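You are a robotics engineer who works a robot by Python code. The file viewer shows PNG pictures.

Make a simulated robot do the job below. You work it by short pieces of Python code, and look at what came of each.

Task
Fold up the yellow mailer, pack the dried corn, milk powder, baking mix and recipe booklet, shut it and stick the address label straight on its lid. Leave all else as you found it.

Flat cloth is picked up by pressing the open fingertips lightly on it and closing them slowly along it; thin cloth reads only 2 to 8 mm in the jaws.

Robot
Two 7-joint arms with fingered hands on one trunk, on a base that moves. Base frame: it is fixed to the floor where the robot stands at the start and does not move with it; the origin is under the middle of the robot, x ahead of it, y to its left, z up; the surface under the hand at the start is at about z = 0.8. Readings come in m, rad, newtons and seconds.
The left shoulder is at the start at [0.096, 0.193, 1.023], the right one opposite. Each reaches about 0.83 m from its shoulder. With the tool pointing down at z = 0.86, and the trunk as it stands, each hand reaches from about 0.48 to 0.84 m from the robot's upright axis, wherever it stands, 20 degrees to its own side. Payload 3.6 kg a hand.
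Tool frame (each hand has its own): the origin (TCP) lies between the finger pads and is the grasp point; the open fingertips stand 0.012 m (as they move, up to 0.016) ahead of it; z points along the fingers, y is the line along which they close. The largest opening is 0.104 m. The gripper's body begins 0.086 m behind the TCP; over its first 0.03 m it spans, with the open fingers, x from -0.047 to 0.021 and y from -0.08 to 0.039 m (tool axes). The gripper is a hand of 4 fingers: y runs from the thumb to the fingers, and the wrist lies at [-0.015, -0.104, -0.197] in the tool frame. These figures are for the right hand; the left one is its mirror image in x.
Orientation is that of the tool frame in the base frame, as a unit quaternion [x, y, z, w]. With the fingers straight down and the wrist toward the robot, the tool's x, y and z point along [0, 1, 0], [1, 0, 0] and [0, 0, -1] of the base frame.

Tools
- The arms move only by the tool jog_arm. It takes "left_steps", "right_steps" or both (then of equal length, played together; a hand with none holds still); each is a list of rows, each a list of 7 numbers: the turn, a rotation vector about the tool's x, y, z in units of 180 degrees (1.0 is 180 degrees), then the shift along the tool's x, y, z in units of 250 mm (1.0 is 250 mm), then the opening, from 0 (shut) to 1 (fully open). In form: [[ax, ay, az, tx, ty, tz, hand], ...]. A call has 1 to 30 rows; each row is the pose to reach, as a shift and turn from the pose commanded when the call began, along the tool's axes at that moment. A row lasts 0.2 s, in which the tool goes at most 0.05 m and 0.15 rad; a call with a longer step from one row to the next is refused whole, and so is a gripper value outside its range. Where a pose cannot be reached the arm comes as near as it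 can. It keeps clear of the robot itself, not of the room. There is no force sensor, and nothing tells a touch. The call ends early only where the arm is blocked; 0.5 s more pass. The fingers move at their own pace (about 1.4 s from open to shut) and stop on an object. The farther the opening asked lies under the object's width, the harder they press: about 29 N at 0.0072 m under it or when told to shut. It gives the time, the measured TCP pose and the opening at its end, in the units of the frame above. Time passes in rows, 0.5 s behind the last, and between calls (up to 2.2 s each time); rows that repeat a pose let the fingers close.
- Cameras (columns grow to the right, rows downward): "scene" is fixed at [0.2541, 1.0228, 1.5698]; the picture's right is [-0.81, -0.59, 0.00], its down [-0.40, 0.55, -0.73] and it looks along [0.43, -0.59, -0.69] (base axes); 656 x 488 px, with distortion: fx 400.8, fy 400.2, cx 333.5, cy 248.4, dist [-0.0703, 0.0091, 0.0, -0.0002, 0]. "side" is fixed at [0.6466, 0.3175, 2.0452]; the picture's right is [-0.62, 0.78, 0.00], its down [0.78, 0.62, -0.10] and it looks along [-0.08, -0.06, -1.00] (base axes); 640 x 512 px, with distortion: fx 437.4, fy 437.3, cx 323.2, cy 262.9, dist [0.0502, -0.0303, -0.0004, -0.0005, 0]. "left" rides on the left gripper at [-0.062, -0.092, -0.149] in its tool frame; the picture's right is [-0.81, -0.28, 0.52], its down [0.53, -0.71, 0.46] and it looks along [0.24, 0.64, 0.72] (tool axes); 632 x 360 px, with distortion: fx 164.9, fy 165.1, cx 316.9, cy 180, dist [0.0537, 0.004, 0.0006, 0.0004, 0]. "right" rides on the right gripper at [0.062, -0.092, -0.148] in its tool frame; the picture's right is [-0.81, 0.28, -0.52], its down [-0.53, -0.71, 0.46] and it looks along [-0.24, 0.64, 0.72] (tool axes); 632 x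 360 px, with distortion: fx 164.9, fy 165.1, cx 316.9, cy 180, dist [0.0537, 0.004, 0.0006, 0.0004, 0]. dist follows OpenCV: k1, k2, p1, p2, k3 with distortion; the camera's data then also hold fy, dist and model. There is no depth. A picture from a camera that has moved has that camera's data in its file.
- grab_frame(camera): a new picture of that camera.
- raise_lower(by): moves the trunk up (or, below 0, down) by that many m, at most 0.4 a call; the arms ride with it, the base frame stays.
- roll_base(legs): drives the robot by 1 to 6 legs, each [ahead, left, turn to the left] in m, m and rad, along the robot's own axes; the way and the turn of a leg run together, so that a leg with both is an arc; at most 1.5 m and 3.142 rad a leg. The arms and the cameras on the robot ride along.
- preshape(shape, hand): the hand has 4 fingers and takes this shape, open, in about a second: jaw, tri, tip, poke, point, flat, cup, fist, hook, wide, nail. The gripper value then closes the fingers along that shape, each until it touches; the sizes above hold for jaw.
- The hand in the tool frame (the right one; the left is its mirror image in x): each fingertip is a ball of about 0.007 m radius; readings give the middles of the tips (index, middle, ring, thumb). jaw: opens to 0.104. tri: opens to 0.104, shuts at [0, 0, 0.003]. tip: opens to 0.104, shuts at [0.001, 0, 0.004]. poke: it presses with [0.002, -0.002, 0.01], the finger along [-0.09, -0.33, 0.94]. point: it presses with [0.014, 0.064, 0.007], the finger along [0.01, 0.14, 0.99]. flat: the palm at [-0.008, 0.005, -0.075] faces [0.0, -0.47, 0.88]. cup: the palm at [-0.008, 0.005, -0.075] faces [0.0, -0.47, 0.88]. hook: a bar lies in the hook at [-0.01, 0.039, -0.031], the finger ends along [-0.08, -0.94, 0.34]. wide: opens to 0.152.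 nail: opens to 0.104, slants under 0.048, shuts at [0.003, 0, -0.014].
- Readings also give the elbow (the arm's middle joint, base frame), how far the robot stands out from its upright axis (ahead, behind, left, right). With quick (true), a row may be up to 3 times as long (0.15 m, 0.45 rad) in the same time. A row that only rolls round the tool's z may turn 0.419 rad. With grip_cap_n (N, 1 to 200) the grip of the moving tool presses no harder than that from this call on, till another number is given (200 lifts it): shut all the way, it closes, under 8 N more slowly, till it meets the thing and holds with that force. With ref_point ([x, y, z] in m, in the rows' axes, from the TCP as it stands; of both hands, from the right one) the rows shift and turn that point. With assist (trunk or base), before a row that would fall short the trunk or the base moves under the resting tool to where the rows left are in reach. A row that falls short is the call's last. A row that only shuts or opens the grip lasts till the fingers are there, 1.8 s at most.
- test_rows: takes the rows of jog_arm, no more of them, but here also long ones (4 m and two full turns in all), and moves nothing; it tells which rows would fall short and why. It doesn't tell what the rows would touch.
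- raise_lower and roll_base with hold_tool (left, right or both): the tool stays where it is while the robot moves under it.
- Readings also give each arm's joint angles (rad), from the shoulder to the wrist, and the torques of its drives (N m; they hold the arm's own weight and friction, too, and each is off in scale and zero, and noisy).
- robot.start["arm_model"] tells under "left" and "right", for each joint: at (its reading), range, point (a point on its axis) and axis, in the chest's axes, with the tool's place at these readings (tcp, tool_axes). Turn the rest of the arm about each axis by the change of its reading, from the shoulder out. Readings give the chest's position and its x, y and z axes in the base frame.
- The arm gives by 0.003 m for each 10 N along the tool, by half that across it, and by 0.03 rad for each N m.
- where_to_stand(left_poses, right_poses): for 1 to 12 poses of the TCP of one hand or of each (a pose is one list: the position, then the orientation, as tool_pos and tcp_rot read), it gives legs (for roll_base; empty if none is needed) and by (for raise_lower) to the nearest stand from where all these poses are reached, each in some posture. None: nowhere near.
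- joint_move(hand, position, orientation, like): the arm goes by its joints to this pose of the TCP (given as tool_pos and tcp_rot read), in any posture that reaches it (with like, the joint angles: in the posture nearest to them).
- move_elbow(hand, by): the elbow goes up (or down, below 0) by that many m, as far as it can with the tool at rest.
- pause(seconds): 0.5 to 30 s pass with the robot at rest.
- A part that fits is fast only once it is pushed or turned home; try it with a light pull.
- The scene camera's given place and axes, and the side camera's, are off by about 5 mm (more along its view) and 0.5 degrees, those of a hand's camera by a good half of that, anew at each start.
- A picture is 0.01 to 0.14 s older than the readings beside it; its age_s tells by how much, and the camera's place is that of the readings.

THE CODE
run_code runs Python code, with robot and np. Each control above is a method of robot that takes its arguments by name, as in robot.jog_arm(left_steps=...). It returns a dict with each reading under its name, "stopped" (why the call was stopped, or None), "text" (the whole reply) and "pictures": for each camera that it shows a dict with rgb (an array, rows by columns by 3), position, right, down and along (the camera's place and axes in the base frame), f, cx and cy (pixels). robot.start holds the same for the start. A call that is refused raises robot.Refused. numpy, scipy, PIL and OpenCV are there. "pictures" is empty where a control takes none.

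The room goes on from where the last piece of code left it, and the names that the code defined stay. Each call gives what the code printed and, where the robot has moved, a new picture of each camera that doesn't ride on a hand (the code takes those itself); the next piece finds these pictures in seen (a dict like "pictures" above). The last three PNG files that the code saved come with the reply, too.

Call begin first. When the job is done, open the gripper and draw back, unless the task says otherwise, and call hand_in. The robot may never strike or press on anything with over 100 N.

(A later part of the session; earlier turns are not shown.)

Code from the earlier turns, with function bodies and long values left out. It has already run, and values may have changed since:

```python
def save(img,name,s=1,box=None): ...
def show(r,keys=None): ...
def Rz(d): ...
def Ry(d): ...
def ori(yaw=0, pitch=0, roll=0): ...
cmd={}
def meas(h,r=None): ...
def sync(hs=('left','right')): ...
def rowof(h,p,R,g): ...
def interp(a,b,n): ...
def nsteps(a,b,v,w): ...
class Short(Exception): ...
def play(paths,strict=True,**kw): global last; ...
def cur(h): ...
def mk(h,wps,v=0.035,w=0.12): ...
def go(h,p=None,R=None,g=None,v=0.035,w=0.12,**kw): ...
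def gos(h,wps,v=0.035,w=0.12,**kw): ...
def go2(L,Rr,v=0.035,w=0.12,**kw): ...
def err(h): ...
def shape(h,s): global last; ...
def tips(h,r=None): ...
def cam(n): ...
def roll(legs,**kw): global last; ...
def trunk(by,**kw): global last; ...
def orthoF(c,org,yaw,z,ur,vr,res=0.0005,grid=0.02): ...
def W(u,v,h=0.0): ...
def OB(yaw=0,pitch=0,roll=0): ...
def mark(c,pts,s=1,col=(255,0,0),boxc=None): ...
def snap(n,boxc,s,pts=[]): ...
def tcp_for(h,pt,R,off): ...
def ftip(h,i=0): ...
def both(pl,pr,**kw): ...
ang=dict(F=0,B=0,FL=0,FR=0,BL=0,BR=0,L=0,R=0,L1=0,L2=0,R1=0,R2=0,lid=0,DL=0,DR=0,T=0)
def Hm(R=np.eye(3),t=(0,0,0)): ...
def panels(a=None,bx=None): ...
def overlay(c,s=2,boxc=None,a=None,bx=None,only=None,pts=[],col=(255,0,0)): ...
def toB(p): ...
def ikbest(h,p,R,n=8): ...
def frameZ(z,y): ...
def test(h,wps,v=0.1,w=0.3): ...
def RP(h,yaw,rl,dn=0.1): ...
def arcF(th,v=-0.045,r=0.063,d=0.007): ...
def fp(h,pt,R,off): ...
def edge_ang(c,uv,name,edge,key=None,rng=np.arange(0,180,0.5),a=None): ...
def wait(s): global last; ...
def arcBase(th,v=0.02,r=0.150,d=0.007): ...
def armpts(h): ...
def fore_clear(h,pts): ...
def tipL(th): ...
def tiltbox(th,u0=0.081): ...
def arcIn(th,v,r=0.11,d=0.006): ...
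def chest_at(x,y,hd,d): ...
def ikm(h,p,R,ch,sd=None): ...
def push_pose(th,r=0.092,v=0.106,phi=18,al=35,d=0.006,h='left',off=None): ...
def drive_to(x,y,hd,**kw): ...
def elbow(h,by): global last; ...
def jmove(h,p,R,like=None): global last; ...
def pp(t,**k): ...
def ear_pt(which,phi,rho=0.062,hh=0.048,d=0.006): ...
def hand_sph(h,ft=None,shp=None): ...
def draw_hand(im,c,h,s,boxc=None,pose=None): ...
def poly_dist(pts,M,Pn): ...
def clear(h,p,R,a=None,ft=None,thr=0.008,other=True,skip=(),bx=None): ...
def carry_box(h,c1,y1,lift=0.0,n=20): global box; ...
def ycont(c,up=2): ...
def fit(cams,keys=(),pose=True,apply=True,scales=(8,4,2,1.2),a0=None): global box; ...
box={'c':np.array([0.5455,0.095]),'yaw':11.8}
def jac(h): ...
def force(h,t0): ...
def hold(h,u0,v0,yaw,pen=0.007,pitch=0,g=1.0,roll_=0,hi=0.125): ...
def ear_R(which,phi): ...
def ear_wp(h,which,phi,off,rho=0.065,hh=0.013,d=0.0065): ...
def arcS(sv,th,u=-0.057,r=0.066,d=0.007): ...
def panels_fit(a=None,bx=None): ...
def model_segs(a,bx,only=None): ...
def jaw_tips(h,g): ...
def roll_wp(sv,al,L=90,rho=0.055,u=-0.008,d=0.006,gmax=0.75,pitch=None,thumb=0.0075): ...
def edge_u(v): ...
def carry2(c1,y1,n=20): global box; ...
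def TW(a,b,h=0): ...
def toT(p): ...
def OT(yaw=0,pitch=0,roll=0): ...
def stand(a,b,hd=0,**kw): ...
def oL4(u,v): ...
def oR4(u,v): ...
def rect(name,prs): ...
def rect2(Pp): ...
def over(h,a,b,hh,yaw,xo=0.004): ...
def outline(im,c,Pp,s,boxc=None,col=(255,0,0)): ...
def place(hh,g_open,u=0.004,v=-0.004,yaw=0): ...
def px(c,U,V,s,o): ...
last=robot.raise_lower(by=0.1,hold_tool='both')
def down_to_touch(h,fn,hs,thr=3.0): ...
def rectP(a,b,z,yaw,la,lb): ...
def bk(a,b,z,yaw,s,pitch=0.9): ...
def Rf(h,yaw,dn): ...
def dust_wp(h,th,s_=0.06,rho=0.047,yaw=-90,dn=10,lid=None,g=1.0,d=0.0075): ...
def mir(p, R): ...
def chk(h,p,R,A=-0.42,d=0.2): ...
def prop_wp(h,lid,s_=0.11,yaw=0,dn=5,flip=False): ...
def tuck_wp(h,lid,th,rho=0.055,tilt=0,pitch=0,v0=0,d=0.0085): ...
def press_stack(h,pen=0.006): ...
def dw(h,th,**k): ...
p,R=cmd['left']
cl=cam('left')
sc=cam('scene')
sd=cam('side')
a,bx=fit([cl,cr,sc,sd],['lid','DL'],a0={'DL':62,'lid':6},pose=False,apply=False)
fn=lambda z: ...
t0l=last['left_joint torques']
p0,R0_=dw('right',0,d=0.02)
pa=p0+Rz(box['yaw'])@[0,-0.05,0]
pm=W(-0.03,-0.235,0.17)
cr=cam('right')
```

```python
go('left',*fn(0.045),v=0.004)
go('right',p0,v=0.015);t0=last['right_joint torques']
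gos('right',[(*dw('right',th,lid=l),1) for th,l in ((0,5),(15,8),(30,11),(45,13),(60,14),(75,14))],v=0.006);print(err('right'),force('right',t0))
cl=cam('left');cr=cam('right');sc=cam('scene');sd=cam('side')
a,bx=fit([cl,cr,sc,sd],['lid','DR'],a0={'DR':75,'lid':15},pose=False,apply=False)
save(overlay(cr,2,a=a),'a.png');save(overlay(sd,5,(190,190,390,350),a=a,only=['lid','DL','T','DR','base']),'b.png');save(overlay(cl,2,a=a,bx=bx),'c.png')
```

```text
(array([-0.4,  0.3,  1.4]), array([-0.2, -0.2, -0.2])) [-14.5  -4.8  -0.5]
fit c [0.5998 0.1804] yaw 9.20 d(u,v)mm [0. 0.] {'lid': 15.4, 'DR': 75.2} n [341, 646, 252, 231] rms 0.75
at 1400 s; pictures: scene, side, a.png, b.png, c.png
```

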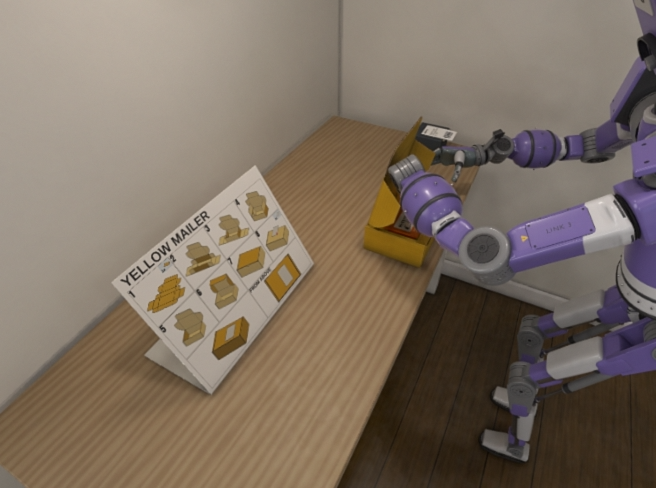

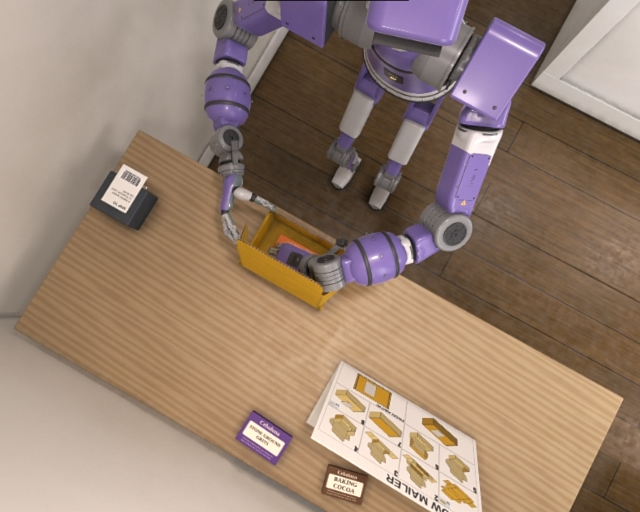

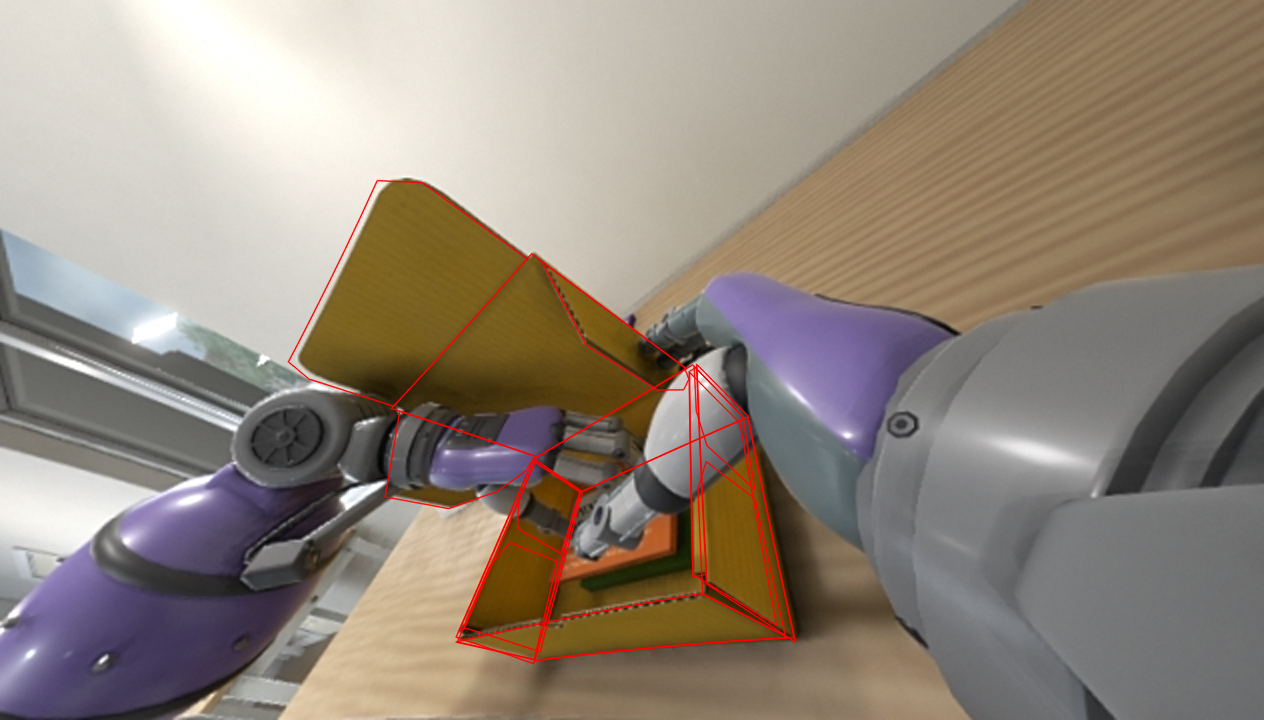

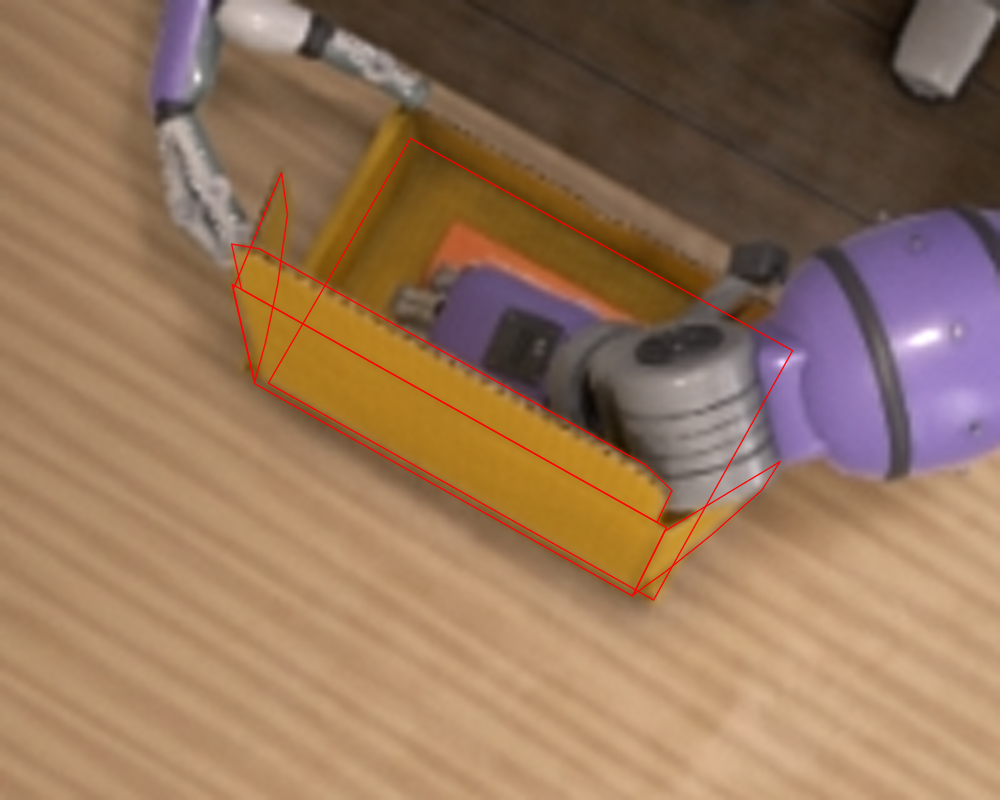

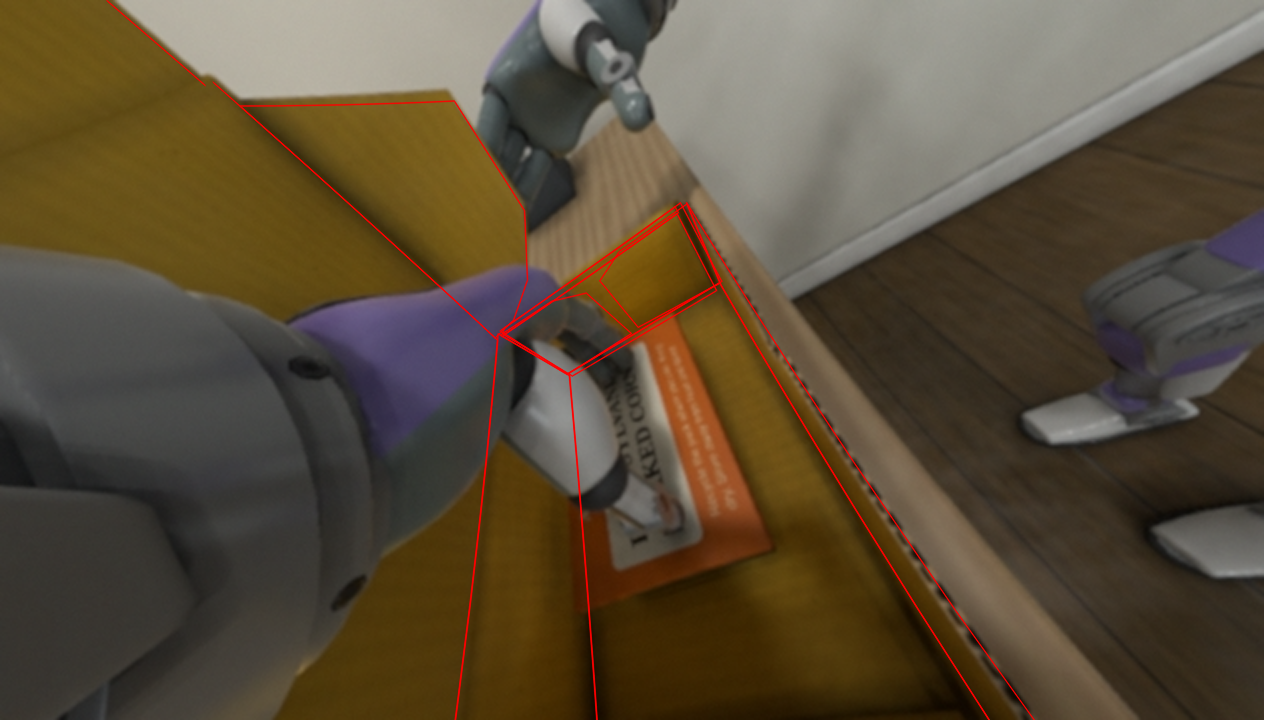

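```python
go('right',*dw('right',89,lid=13),v=0.005);wait(3)
cr=cam('right');save(overlay(cr,3,(160,90,420,330),a={'DR':89,'lid':11}),'a.png')
p,R=cmd['right'];go('right',p+Rz(box['yaw'])@[0.005,-0.06,0],v=0.01)
go('left',*fn(0.075),v=0.008);go('left',W(-0.025,-0.003,0.15),v=0.025);go('left',W(-0.09,0.06,0.18),v=0.03);go('left',W(-0.10,0.20,0.22),OB(-70),g=1,v=0.03)
cl=cam('left');cr=cam('right');sc=cam('scene');sd=cam('side')
ang.update(DR=63,lid=8)
a,bx=fit([cl,cr,sc,sd],['lid','DR','DL'],pose=False,apply=False)
save(overlay(cl,2,a=a),'b.png');save(overlay(sd,5,(190,190,390,350),a=a,only=['lid','DL','T','DR','base']),'c.png')
```

```text
fit c [0.5998 0.1804] yaw 9.20 d(u,v)mm [0. 0.] {'lid': 5.4, 'DR': 71.2, 'DL': 65.6} n [290, 602, 267, 207] rms 0.66
at 1416 s; pictures: scene, side, a.png, b.png, c.png
```

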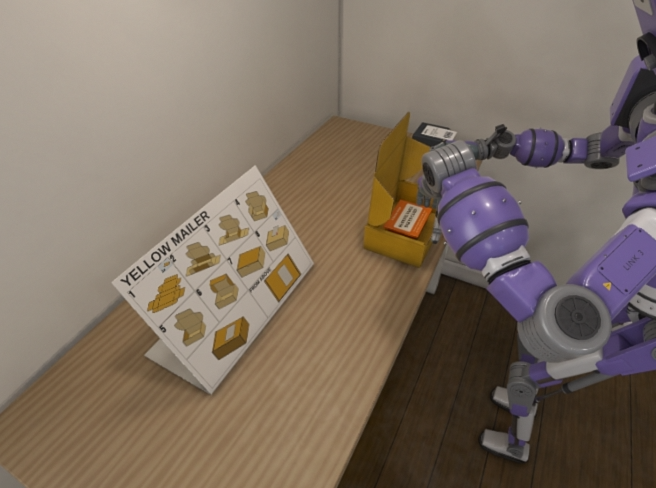

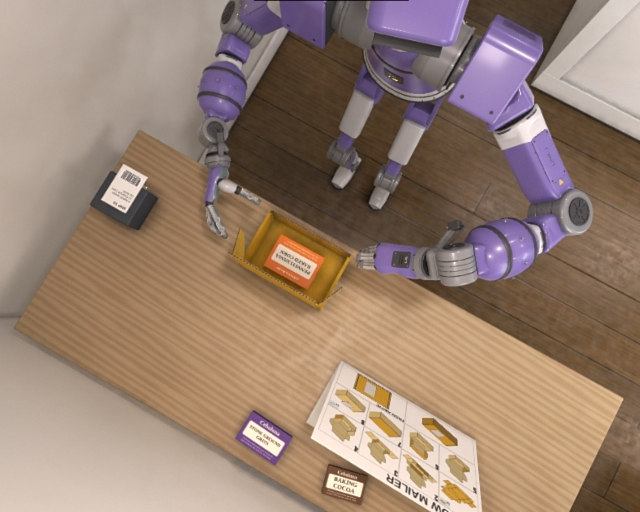

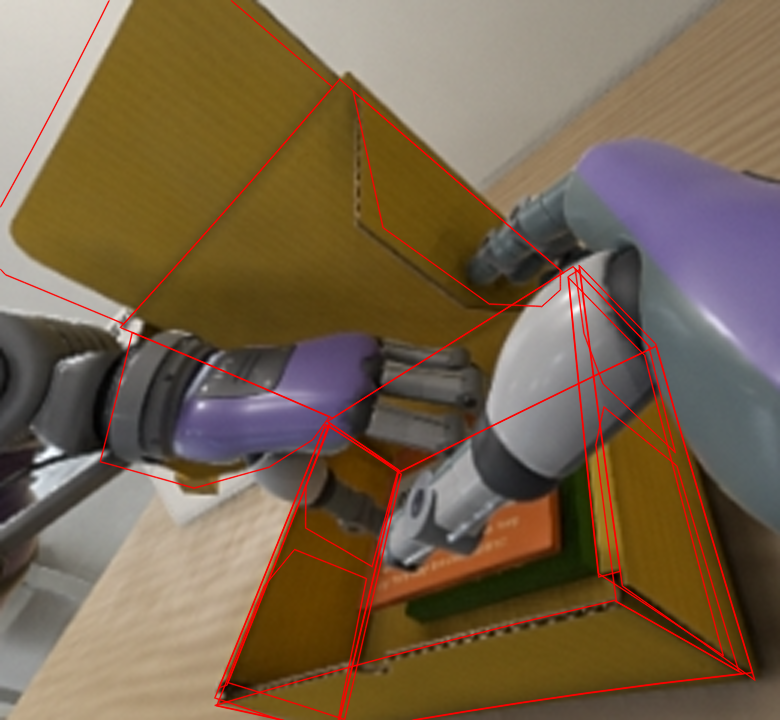

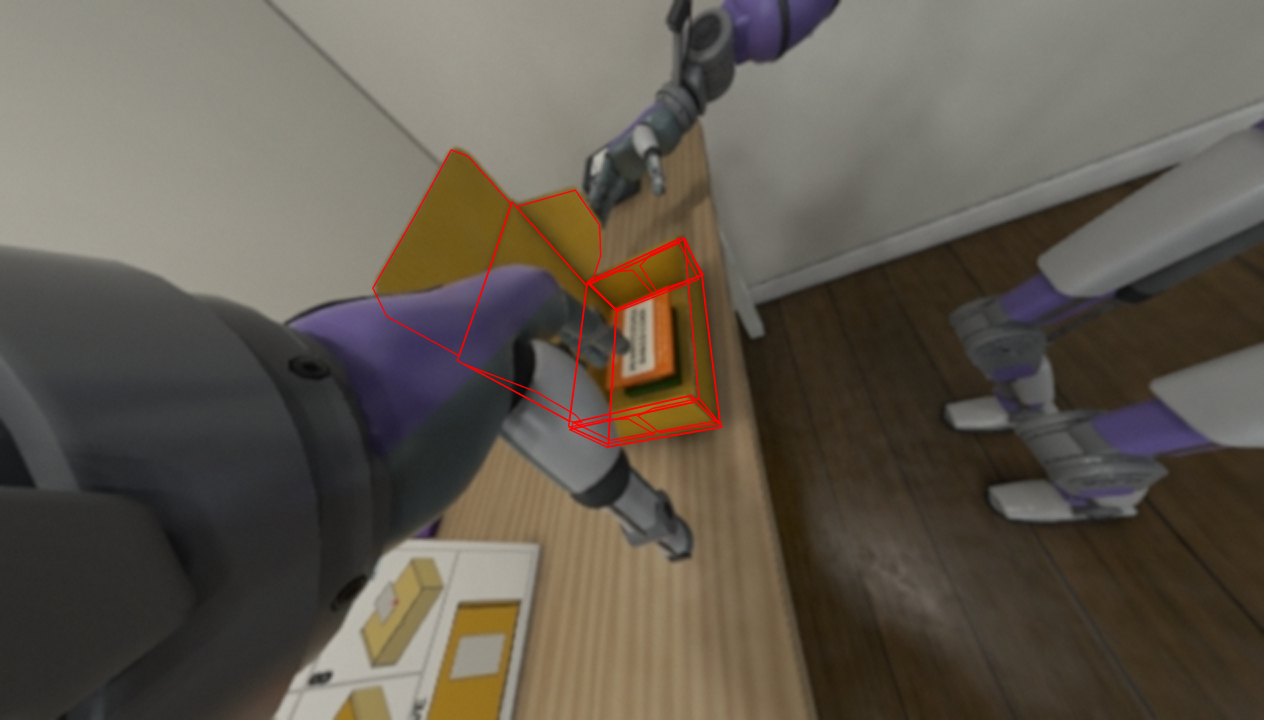

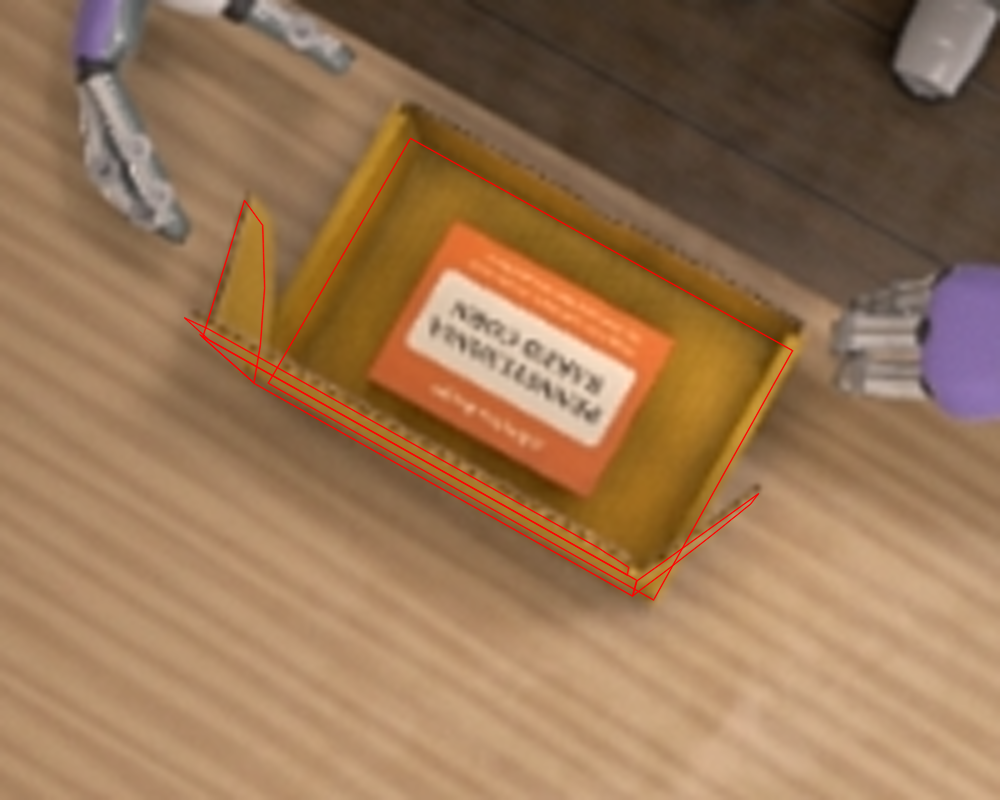

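```python
ang.update(lid=5.5,DR=71,DL=65)
def prop2(lid,s_=0.115,yaw=48,back=0):
    M=panels({'lid':lid})['lid'][0];pt=(M@np.array([s_,0.0,0.007+back,1]))[:3];R=Rf('right',-yaw,-3)
    return pt-R@np.array([0.006,0.059,0.004]),R
pp,Rp=prop2(10);print(np.round(toB(pp),3),clear('right',pp,Rp,a={'lid':10},other=False),clear('right',pp,Rp,a={'lid':10,'T':92},other=False,thr=0.012))
p,R=cmd['right'];print(np.round(toB(p),3))
wr=[(W(-0.09,-0.17,0.17),Rf('right',-75,5),1),(W(-0.075,-0.04,0.19),Rf('right',-65,-3),1),(*prop2(10,back=0.04,yaw=58),1),(pp,Rp,1)]
for x in mk('right',wr,0.03,0.15):
    c=clear('right',x[0],x[1],thr=0.008)
    if c:print(np.round(toB(x[0]),3),c)
test('right',wr)
for lid,th,tilt in [(5,0,-12),(5,0,-18),(10,30,-18),(10,60,-18),(10,92,-18)]:
    p,R=tuck_wp('left',lid,th,tilt=tilt);print(lid,th,tilt,np.round(toB(p),3),chk('left',p,R)[:2],clear('left',p,R,a={'lid':lid,'T':th},other=(pp,Rp)))
```

```text
[0.015 0.037 0.188] ['lid-tip0 1'] ['lid-tip0 1']
[-0.024 -0.17   0.137]
5 every row is in reach
right fingertips at the last pose, as now bent (base frame): [[0.658, 0.191, 1.001], [0.659, 0.192, 0.984], [0.659, 0.189, 0.967], [0.558, 0.253, 0.994]]
5 0 -12 [0.083 0.    0.299] (0.72, array([ 2.05,  0.32, -1.46,  1.02,  1.96, -1.18, -0.98])) ['T-f0 -5']
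5 0 -18 [0.083 0.    0.299] (0.79, array([ 2.06,  0.38, -1.48,  1.18,  1.88, -1.07, -0.93])) ['T-f0 -7']
10 30 -18 [ 0.036 -0.     0.291] (0.9, array([ 2.06,  0.5 , -1.51,  1.47,  1.81, -1.  , -0.74])) ['T-tip0 -0']
10 60 -18 [ 0.016 -0.     0.271] (0.92, array([ 2.04,  0.55, -1.53,  1.59,  1.75, -0.95, -0.67])) ['T-tip0 1']
10 92 -18 [ 0.008 -0.     0.241] (0.87, array([ 2.  ,  0.57, -1.57,  1.64,  1.7 , -0.89, -0.64])) ['T-tip0 2']
at 1418 s; pictures: scene, side
```

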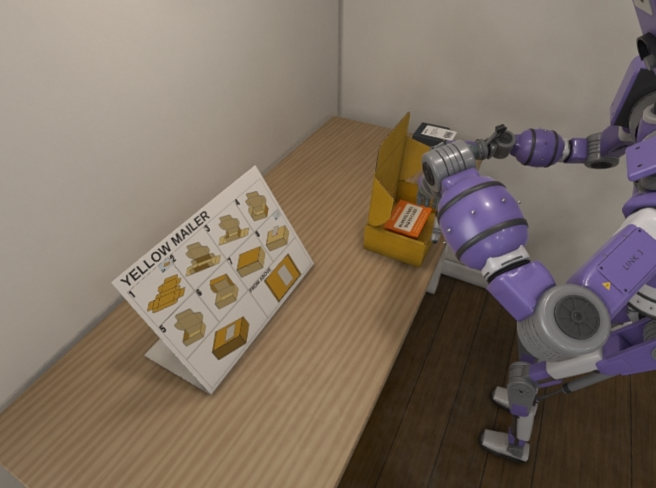

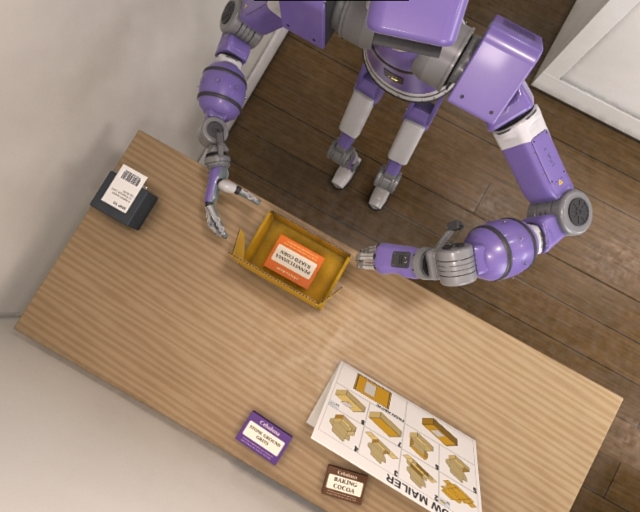

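```python
p1,R1=tuck_wp('left',5.5,0,tilt=-14,d=0.024)
q=toB(p1);print(q)
wl=[(W(-0.05,0.15,0.345),R1,1),(W(q[0],0,0.345),R1,1),(p1,R1,1)]
test('left',wl)
gos('left',wl[:2],v=0.03);go('left',p1,v=0.012);print(err('left'))
gos('right',wr[:3],v=0.025);go('right',pp,Rp,v=0.012);print(err('right'));show(last)
cl=cam('left');cr=cam('right');sc=cam('scene');sd=cam('side')
save(overlay(cr,2),'a.png');save(overlay(cl,2),'b.png');save(sc['rgb'],'c.png',4,(320,40,520,280))
```

```text
[9.67818675e-02 3.73213581e-17 3.00138470e-01]
6 every row is in reach
left fingertips at the last pose, as now bent (base frame): [[0.7, 0.14, 1.101], [0.717, 0.139, 1.104], [0.732, 0.143, 1.112], [0.687, 0.255, 1.103]]
(array([1.9, 0.8, 0.6]), array([-0.1,  0.2, -0.1]))
(array([-1.3,  1.9,  1.8]), array([-0. , -0.3,  0.3]))
left [0.6976 0.1962 1.1071] [ 0.99   0.079  0.12  -0.009] w 0.097 q [ 1.82  0.22 -0.87  1.    1.43 -1.45 -0.96] elb [0.4  0.39 1.19]
right [0.607  0.2209 0.9948] [ 0.602  0.332  0.637 -0.348] w 0.0966 q [ 0.74  0.33 -0.93  1.85  2.17  0.78 -0.2 ] elb [ 0.28 -0.14  0.94]
chest [0.1102, 0.1064, 1.2277] 23.4 trav [-0.449, 0.087] base [0.0672, 0.1029, 0.144] stop None
at 1429 s; pictures: scene, side, a.png, b.png, c.png
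```

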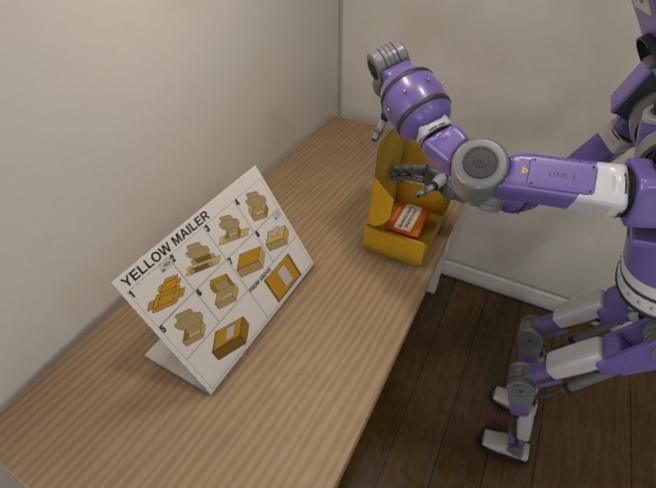

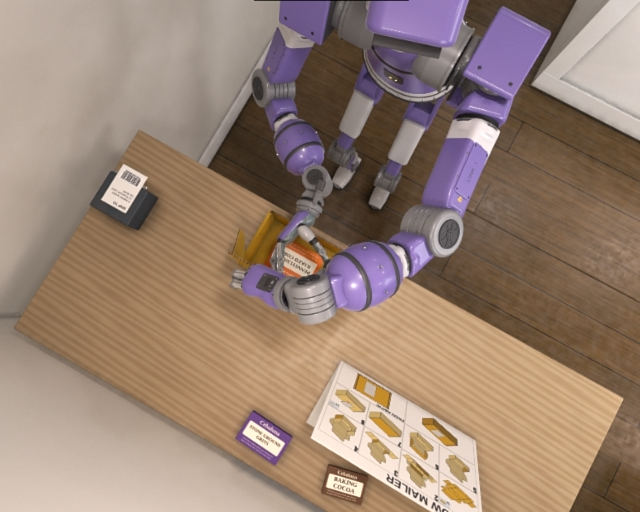

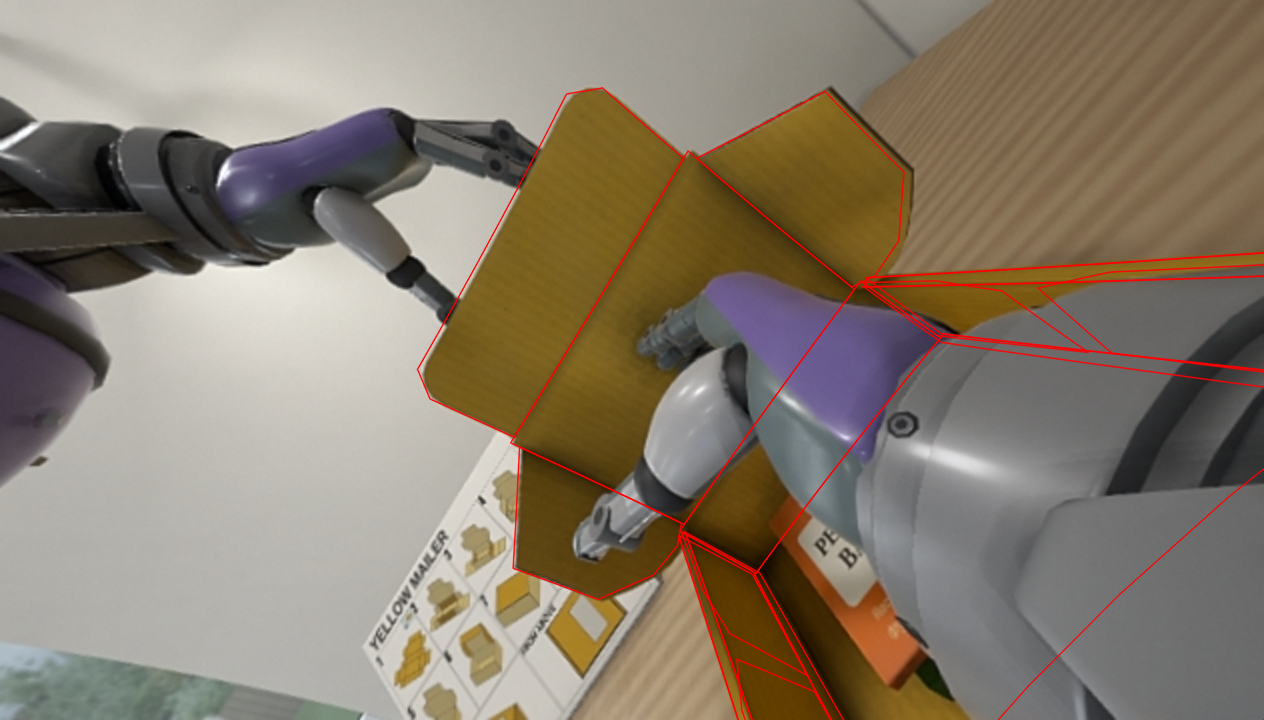

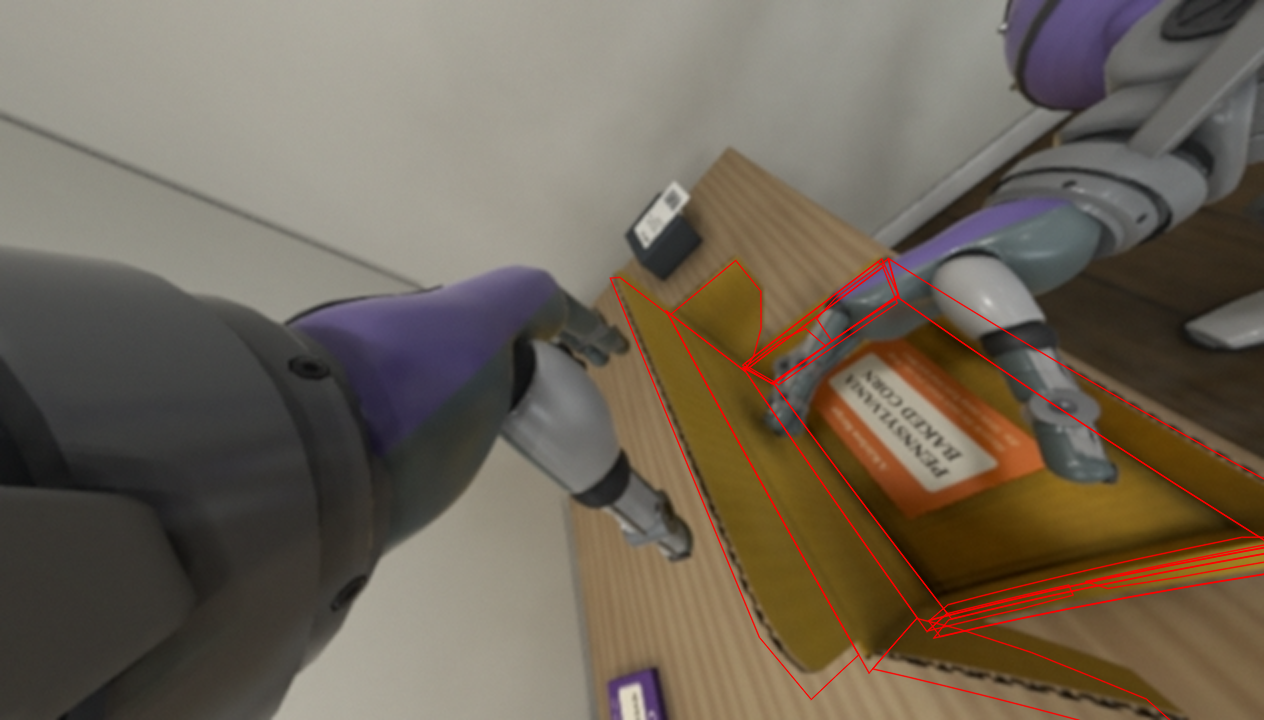

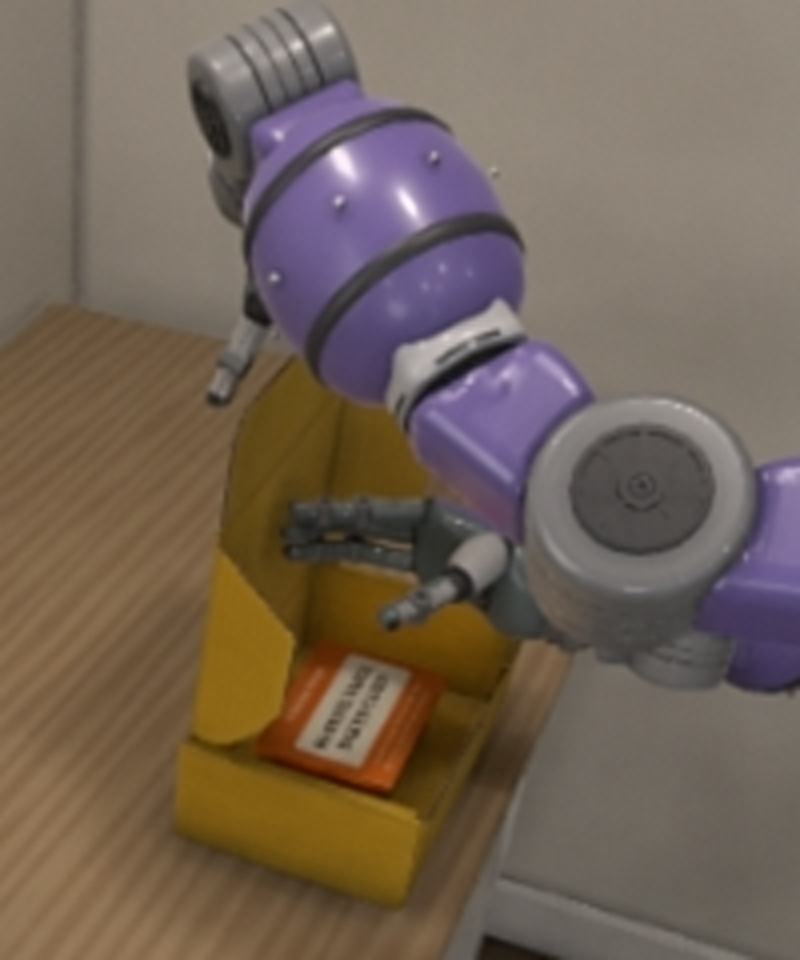

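```python
t0=last['left_joint torques'];t0r=last['right_joint torques']
gos('left',[(*tuck_wp('left',l,th,tilt=t,rho=0.054),1) for l,th,t in ((6,0,-14),(10,10,-14),(10,28,-16),(10,45,-18))],v=0.006)
print(err('left'),force('left',t0),err('right'),force('right',t0r))
cl=cam('left');cr=cam('right');sc=cam('scene');sd=cam('side')
a,bx=fit([cl,cr,sc,sd],['lid','T'],a0={'lid':10,'T':42},apply=False)
save(overlay(cr,2,a=a),'a.png');save(overlay(cl,2,a=a),'b.png');save(overlay(sc,4,(320,80,520,280),a=a,only=['lid','T','DL','L','F','base']),'c.png')
```

```text
(array([0.2, 1.6, 2.5]), array([-0.2, -0.3, -0. ])) [-3.4  0.  -4.3] (array([-2.7,  1.3,  0.1]), array([ 0.2,  0.3, -0.2])) [10.6  1.6  3.5]
fit c [0.615  0.1828] yaw 5.28 d(u,v)mm [15.3 -0. ] {'lid': 18.1, 'T': 28.9} n [509, 728, 285, 192] rms 0.68
at 1435 s; pictures: scene, side, a.png, b.png, c.png
```

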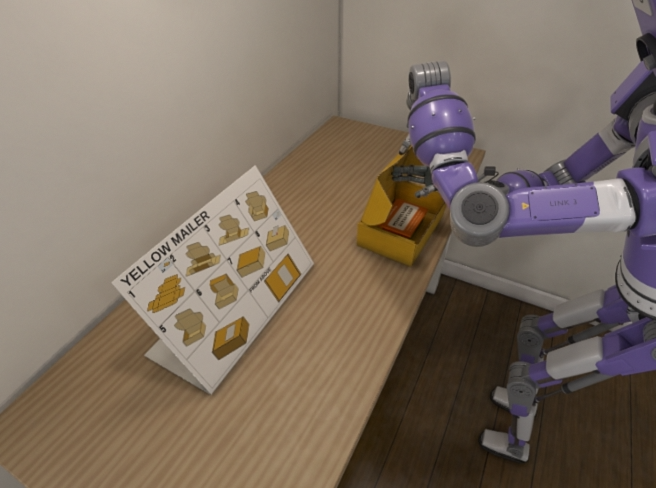

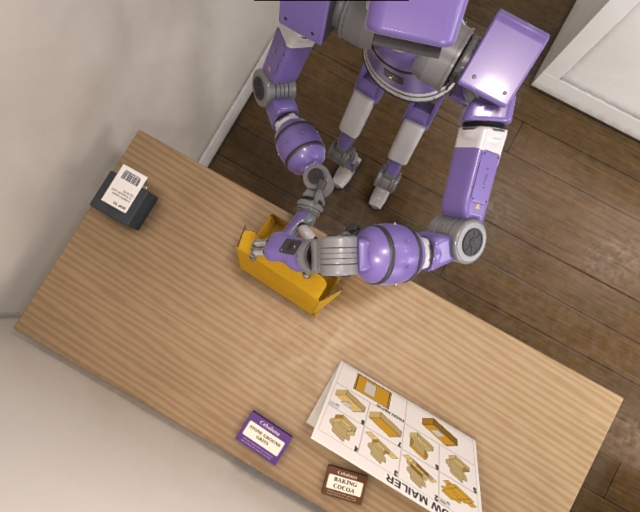

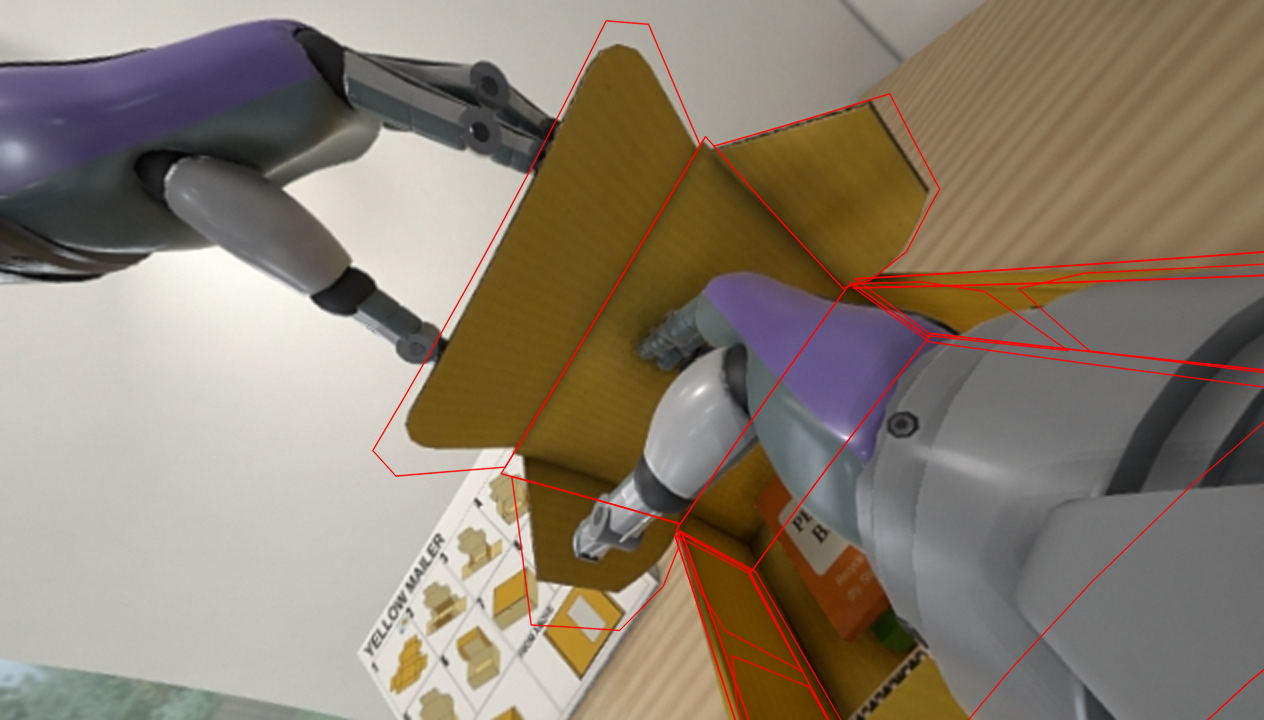

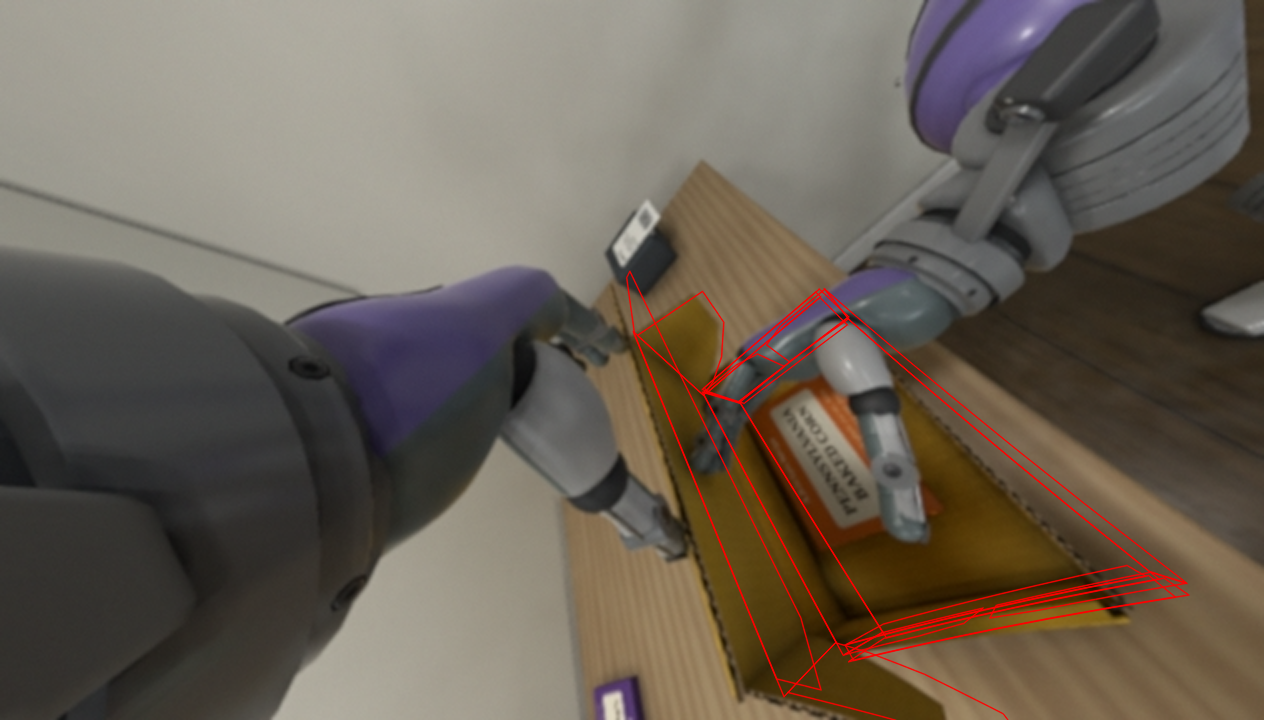

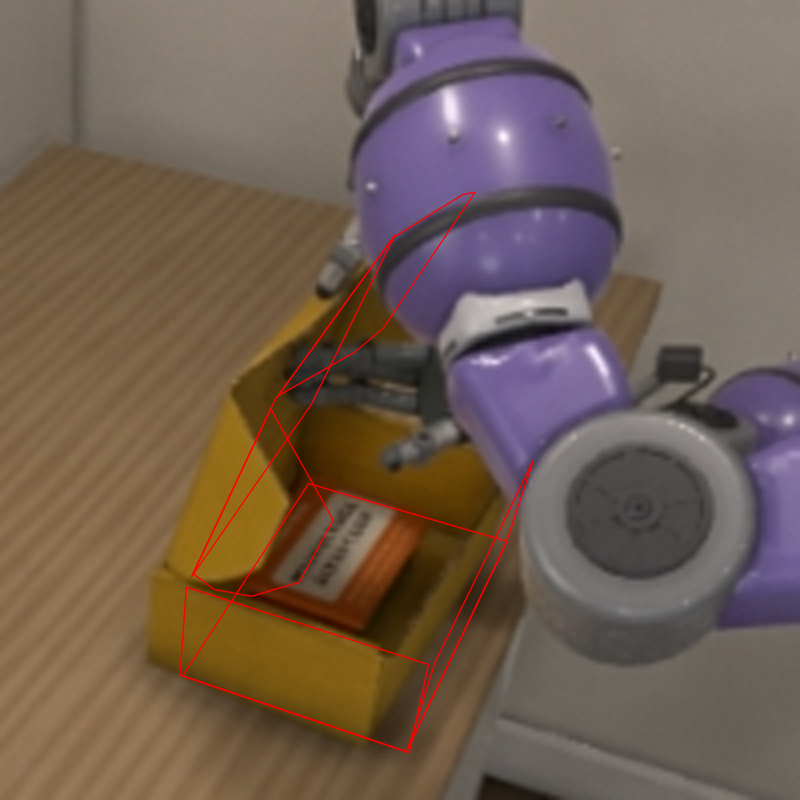

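```python
box=bx;ang.update(lid=18,T=29)
def tuck_wp(h,lid,th,rho=0.055,tilt=0,pitch=0,v0=0,d=0.0085,dy=0):
    sg=1 if h=='left' else -1
    M=panels({'lid':lid,'T':th})['T'][0];pt=(M@np.array([rho,v0,-d,1]))[:3]
    R=Rz(box['yaw'])@Ry(tilt)@Rz(-box['yaw'])@OB(-sg*90+sg*dy,pitch)
    return pt-R@np.array([-sg*0.003,0,0.0035]),R
print(np.round(toB(cmd['left'][0]),4),[np.round(toB(tuck_wp('left',18,th,tilt=-18,dy=3.5,rho=0.054)[0]),4) for th in (29,45,65)])
gos('left',[(*tuck_wp('left',18,th,tilt=-18,dy=3.5,rho=0.054),1) for th in (45,65)],v=0.005)
print(err('left'),force('left',t0),err('right'),force('right',t0r))
cl=cam('left');cr=cam('right');sc=cam('scene');sd=cam('side')
a,bx=fit([cl,cr,sc,sd],['lid','T'],a0={'lid':19,'T':60},apply=False)
save(overlay(cr,2,a=a,bx=bx),'a.png');save(overlay(cl,2,a=a,bx=bx),'b.png');save(overlay(sc,4,(320,80,520,280),a=a,bx=bx,only=['lid','T','DL','L','F','base']),'c.png')
```

```text
[0.0101 0.0007 0.2819] [array([9.600e-03, 2.000e-04, 2.822e-01]), array([-1.300e-03,  2.000e-04,  2.717e-01]), array([-1.020e-02,  2.000e-04,  2.549e-01])]
(array([-0.1,  0.4,  2.7]), array([ 0.4, -0. , -0. ])) [-0.5 -1.4 -7.4] (array([-3.9,  3.1,  2.5]), array([0.1, 0. , 0.2])) [ 7.7 -0.3  0.8]
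fit c [0.6188 0.1812] yaw 5.53 d(u,v)mm [ 3.6 -1.9] {'lid': 19.2, 'T': 57.8} n [455, 818, 292, 183] rms 0.67
at 1439 s; pictures: scene, side, a.png, b.png, c.png
```

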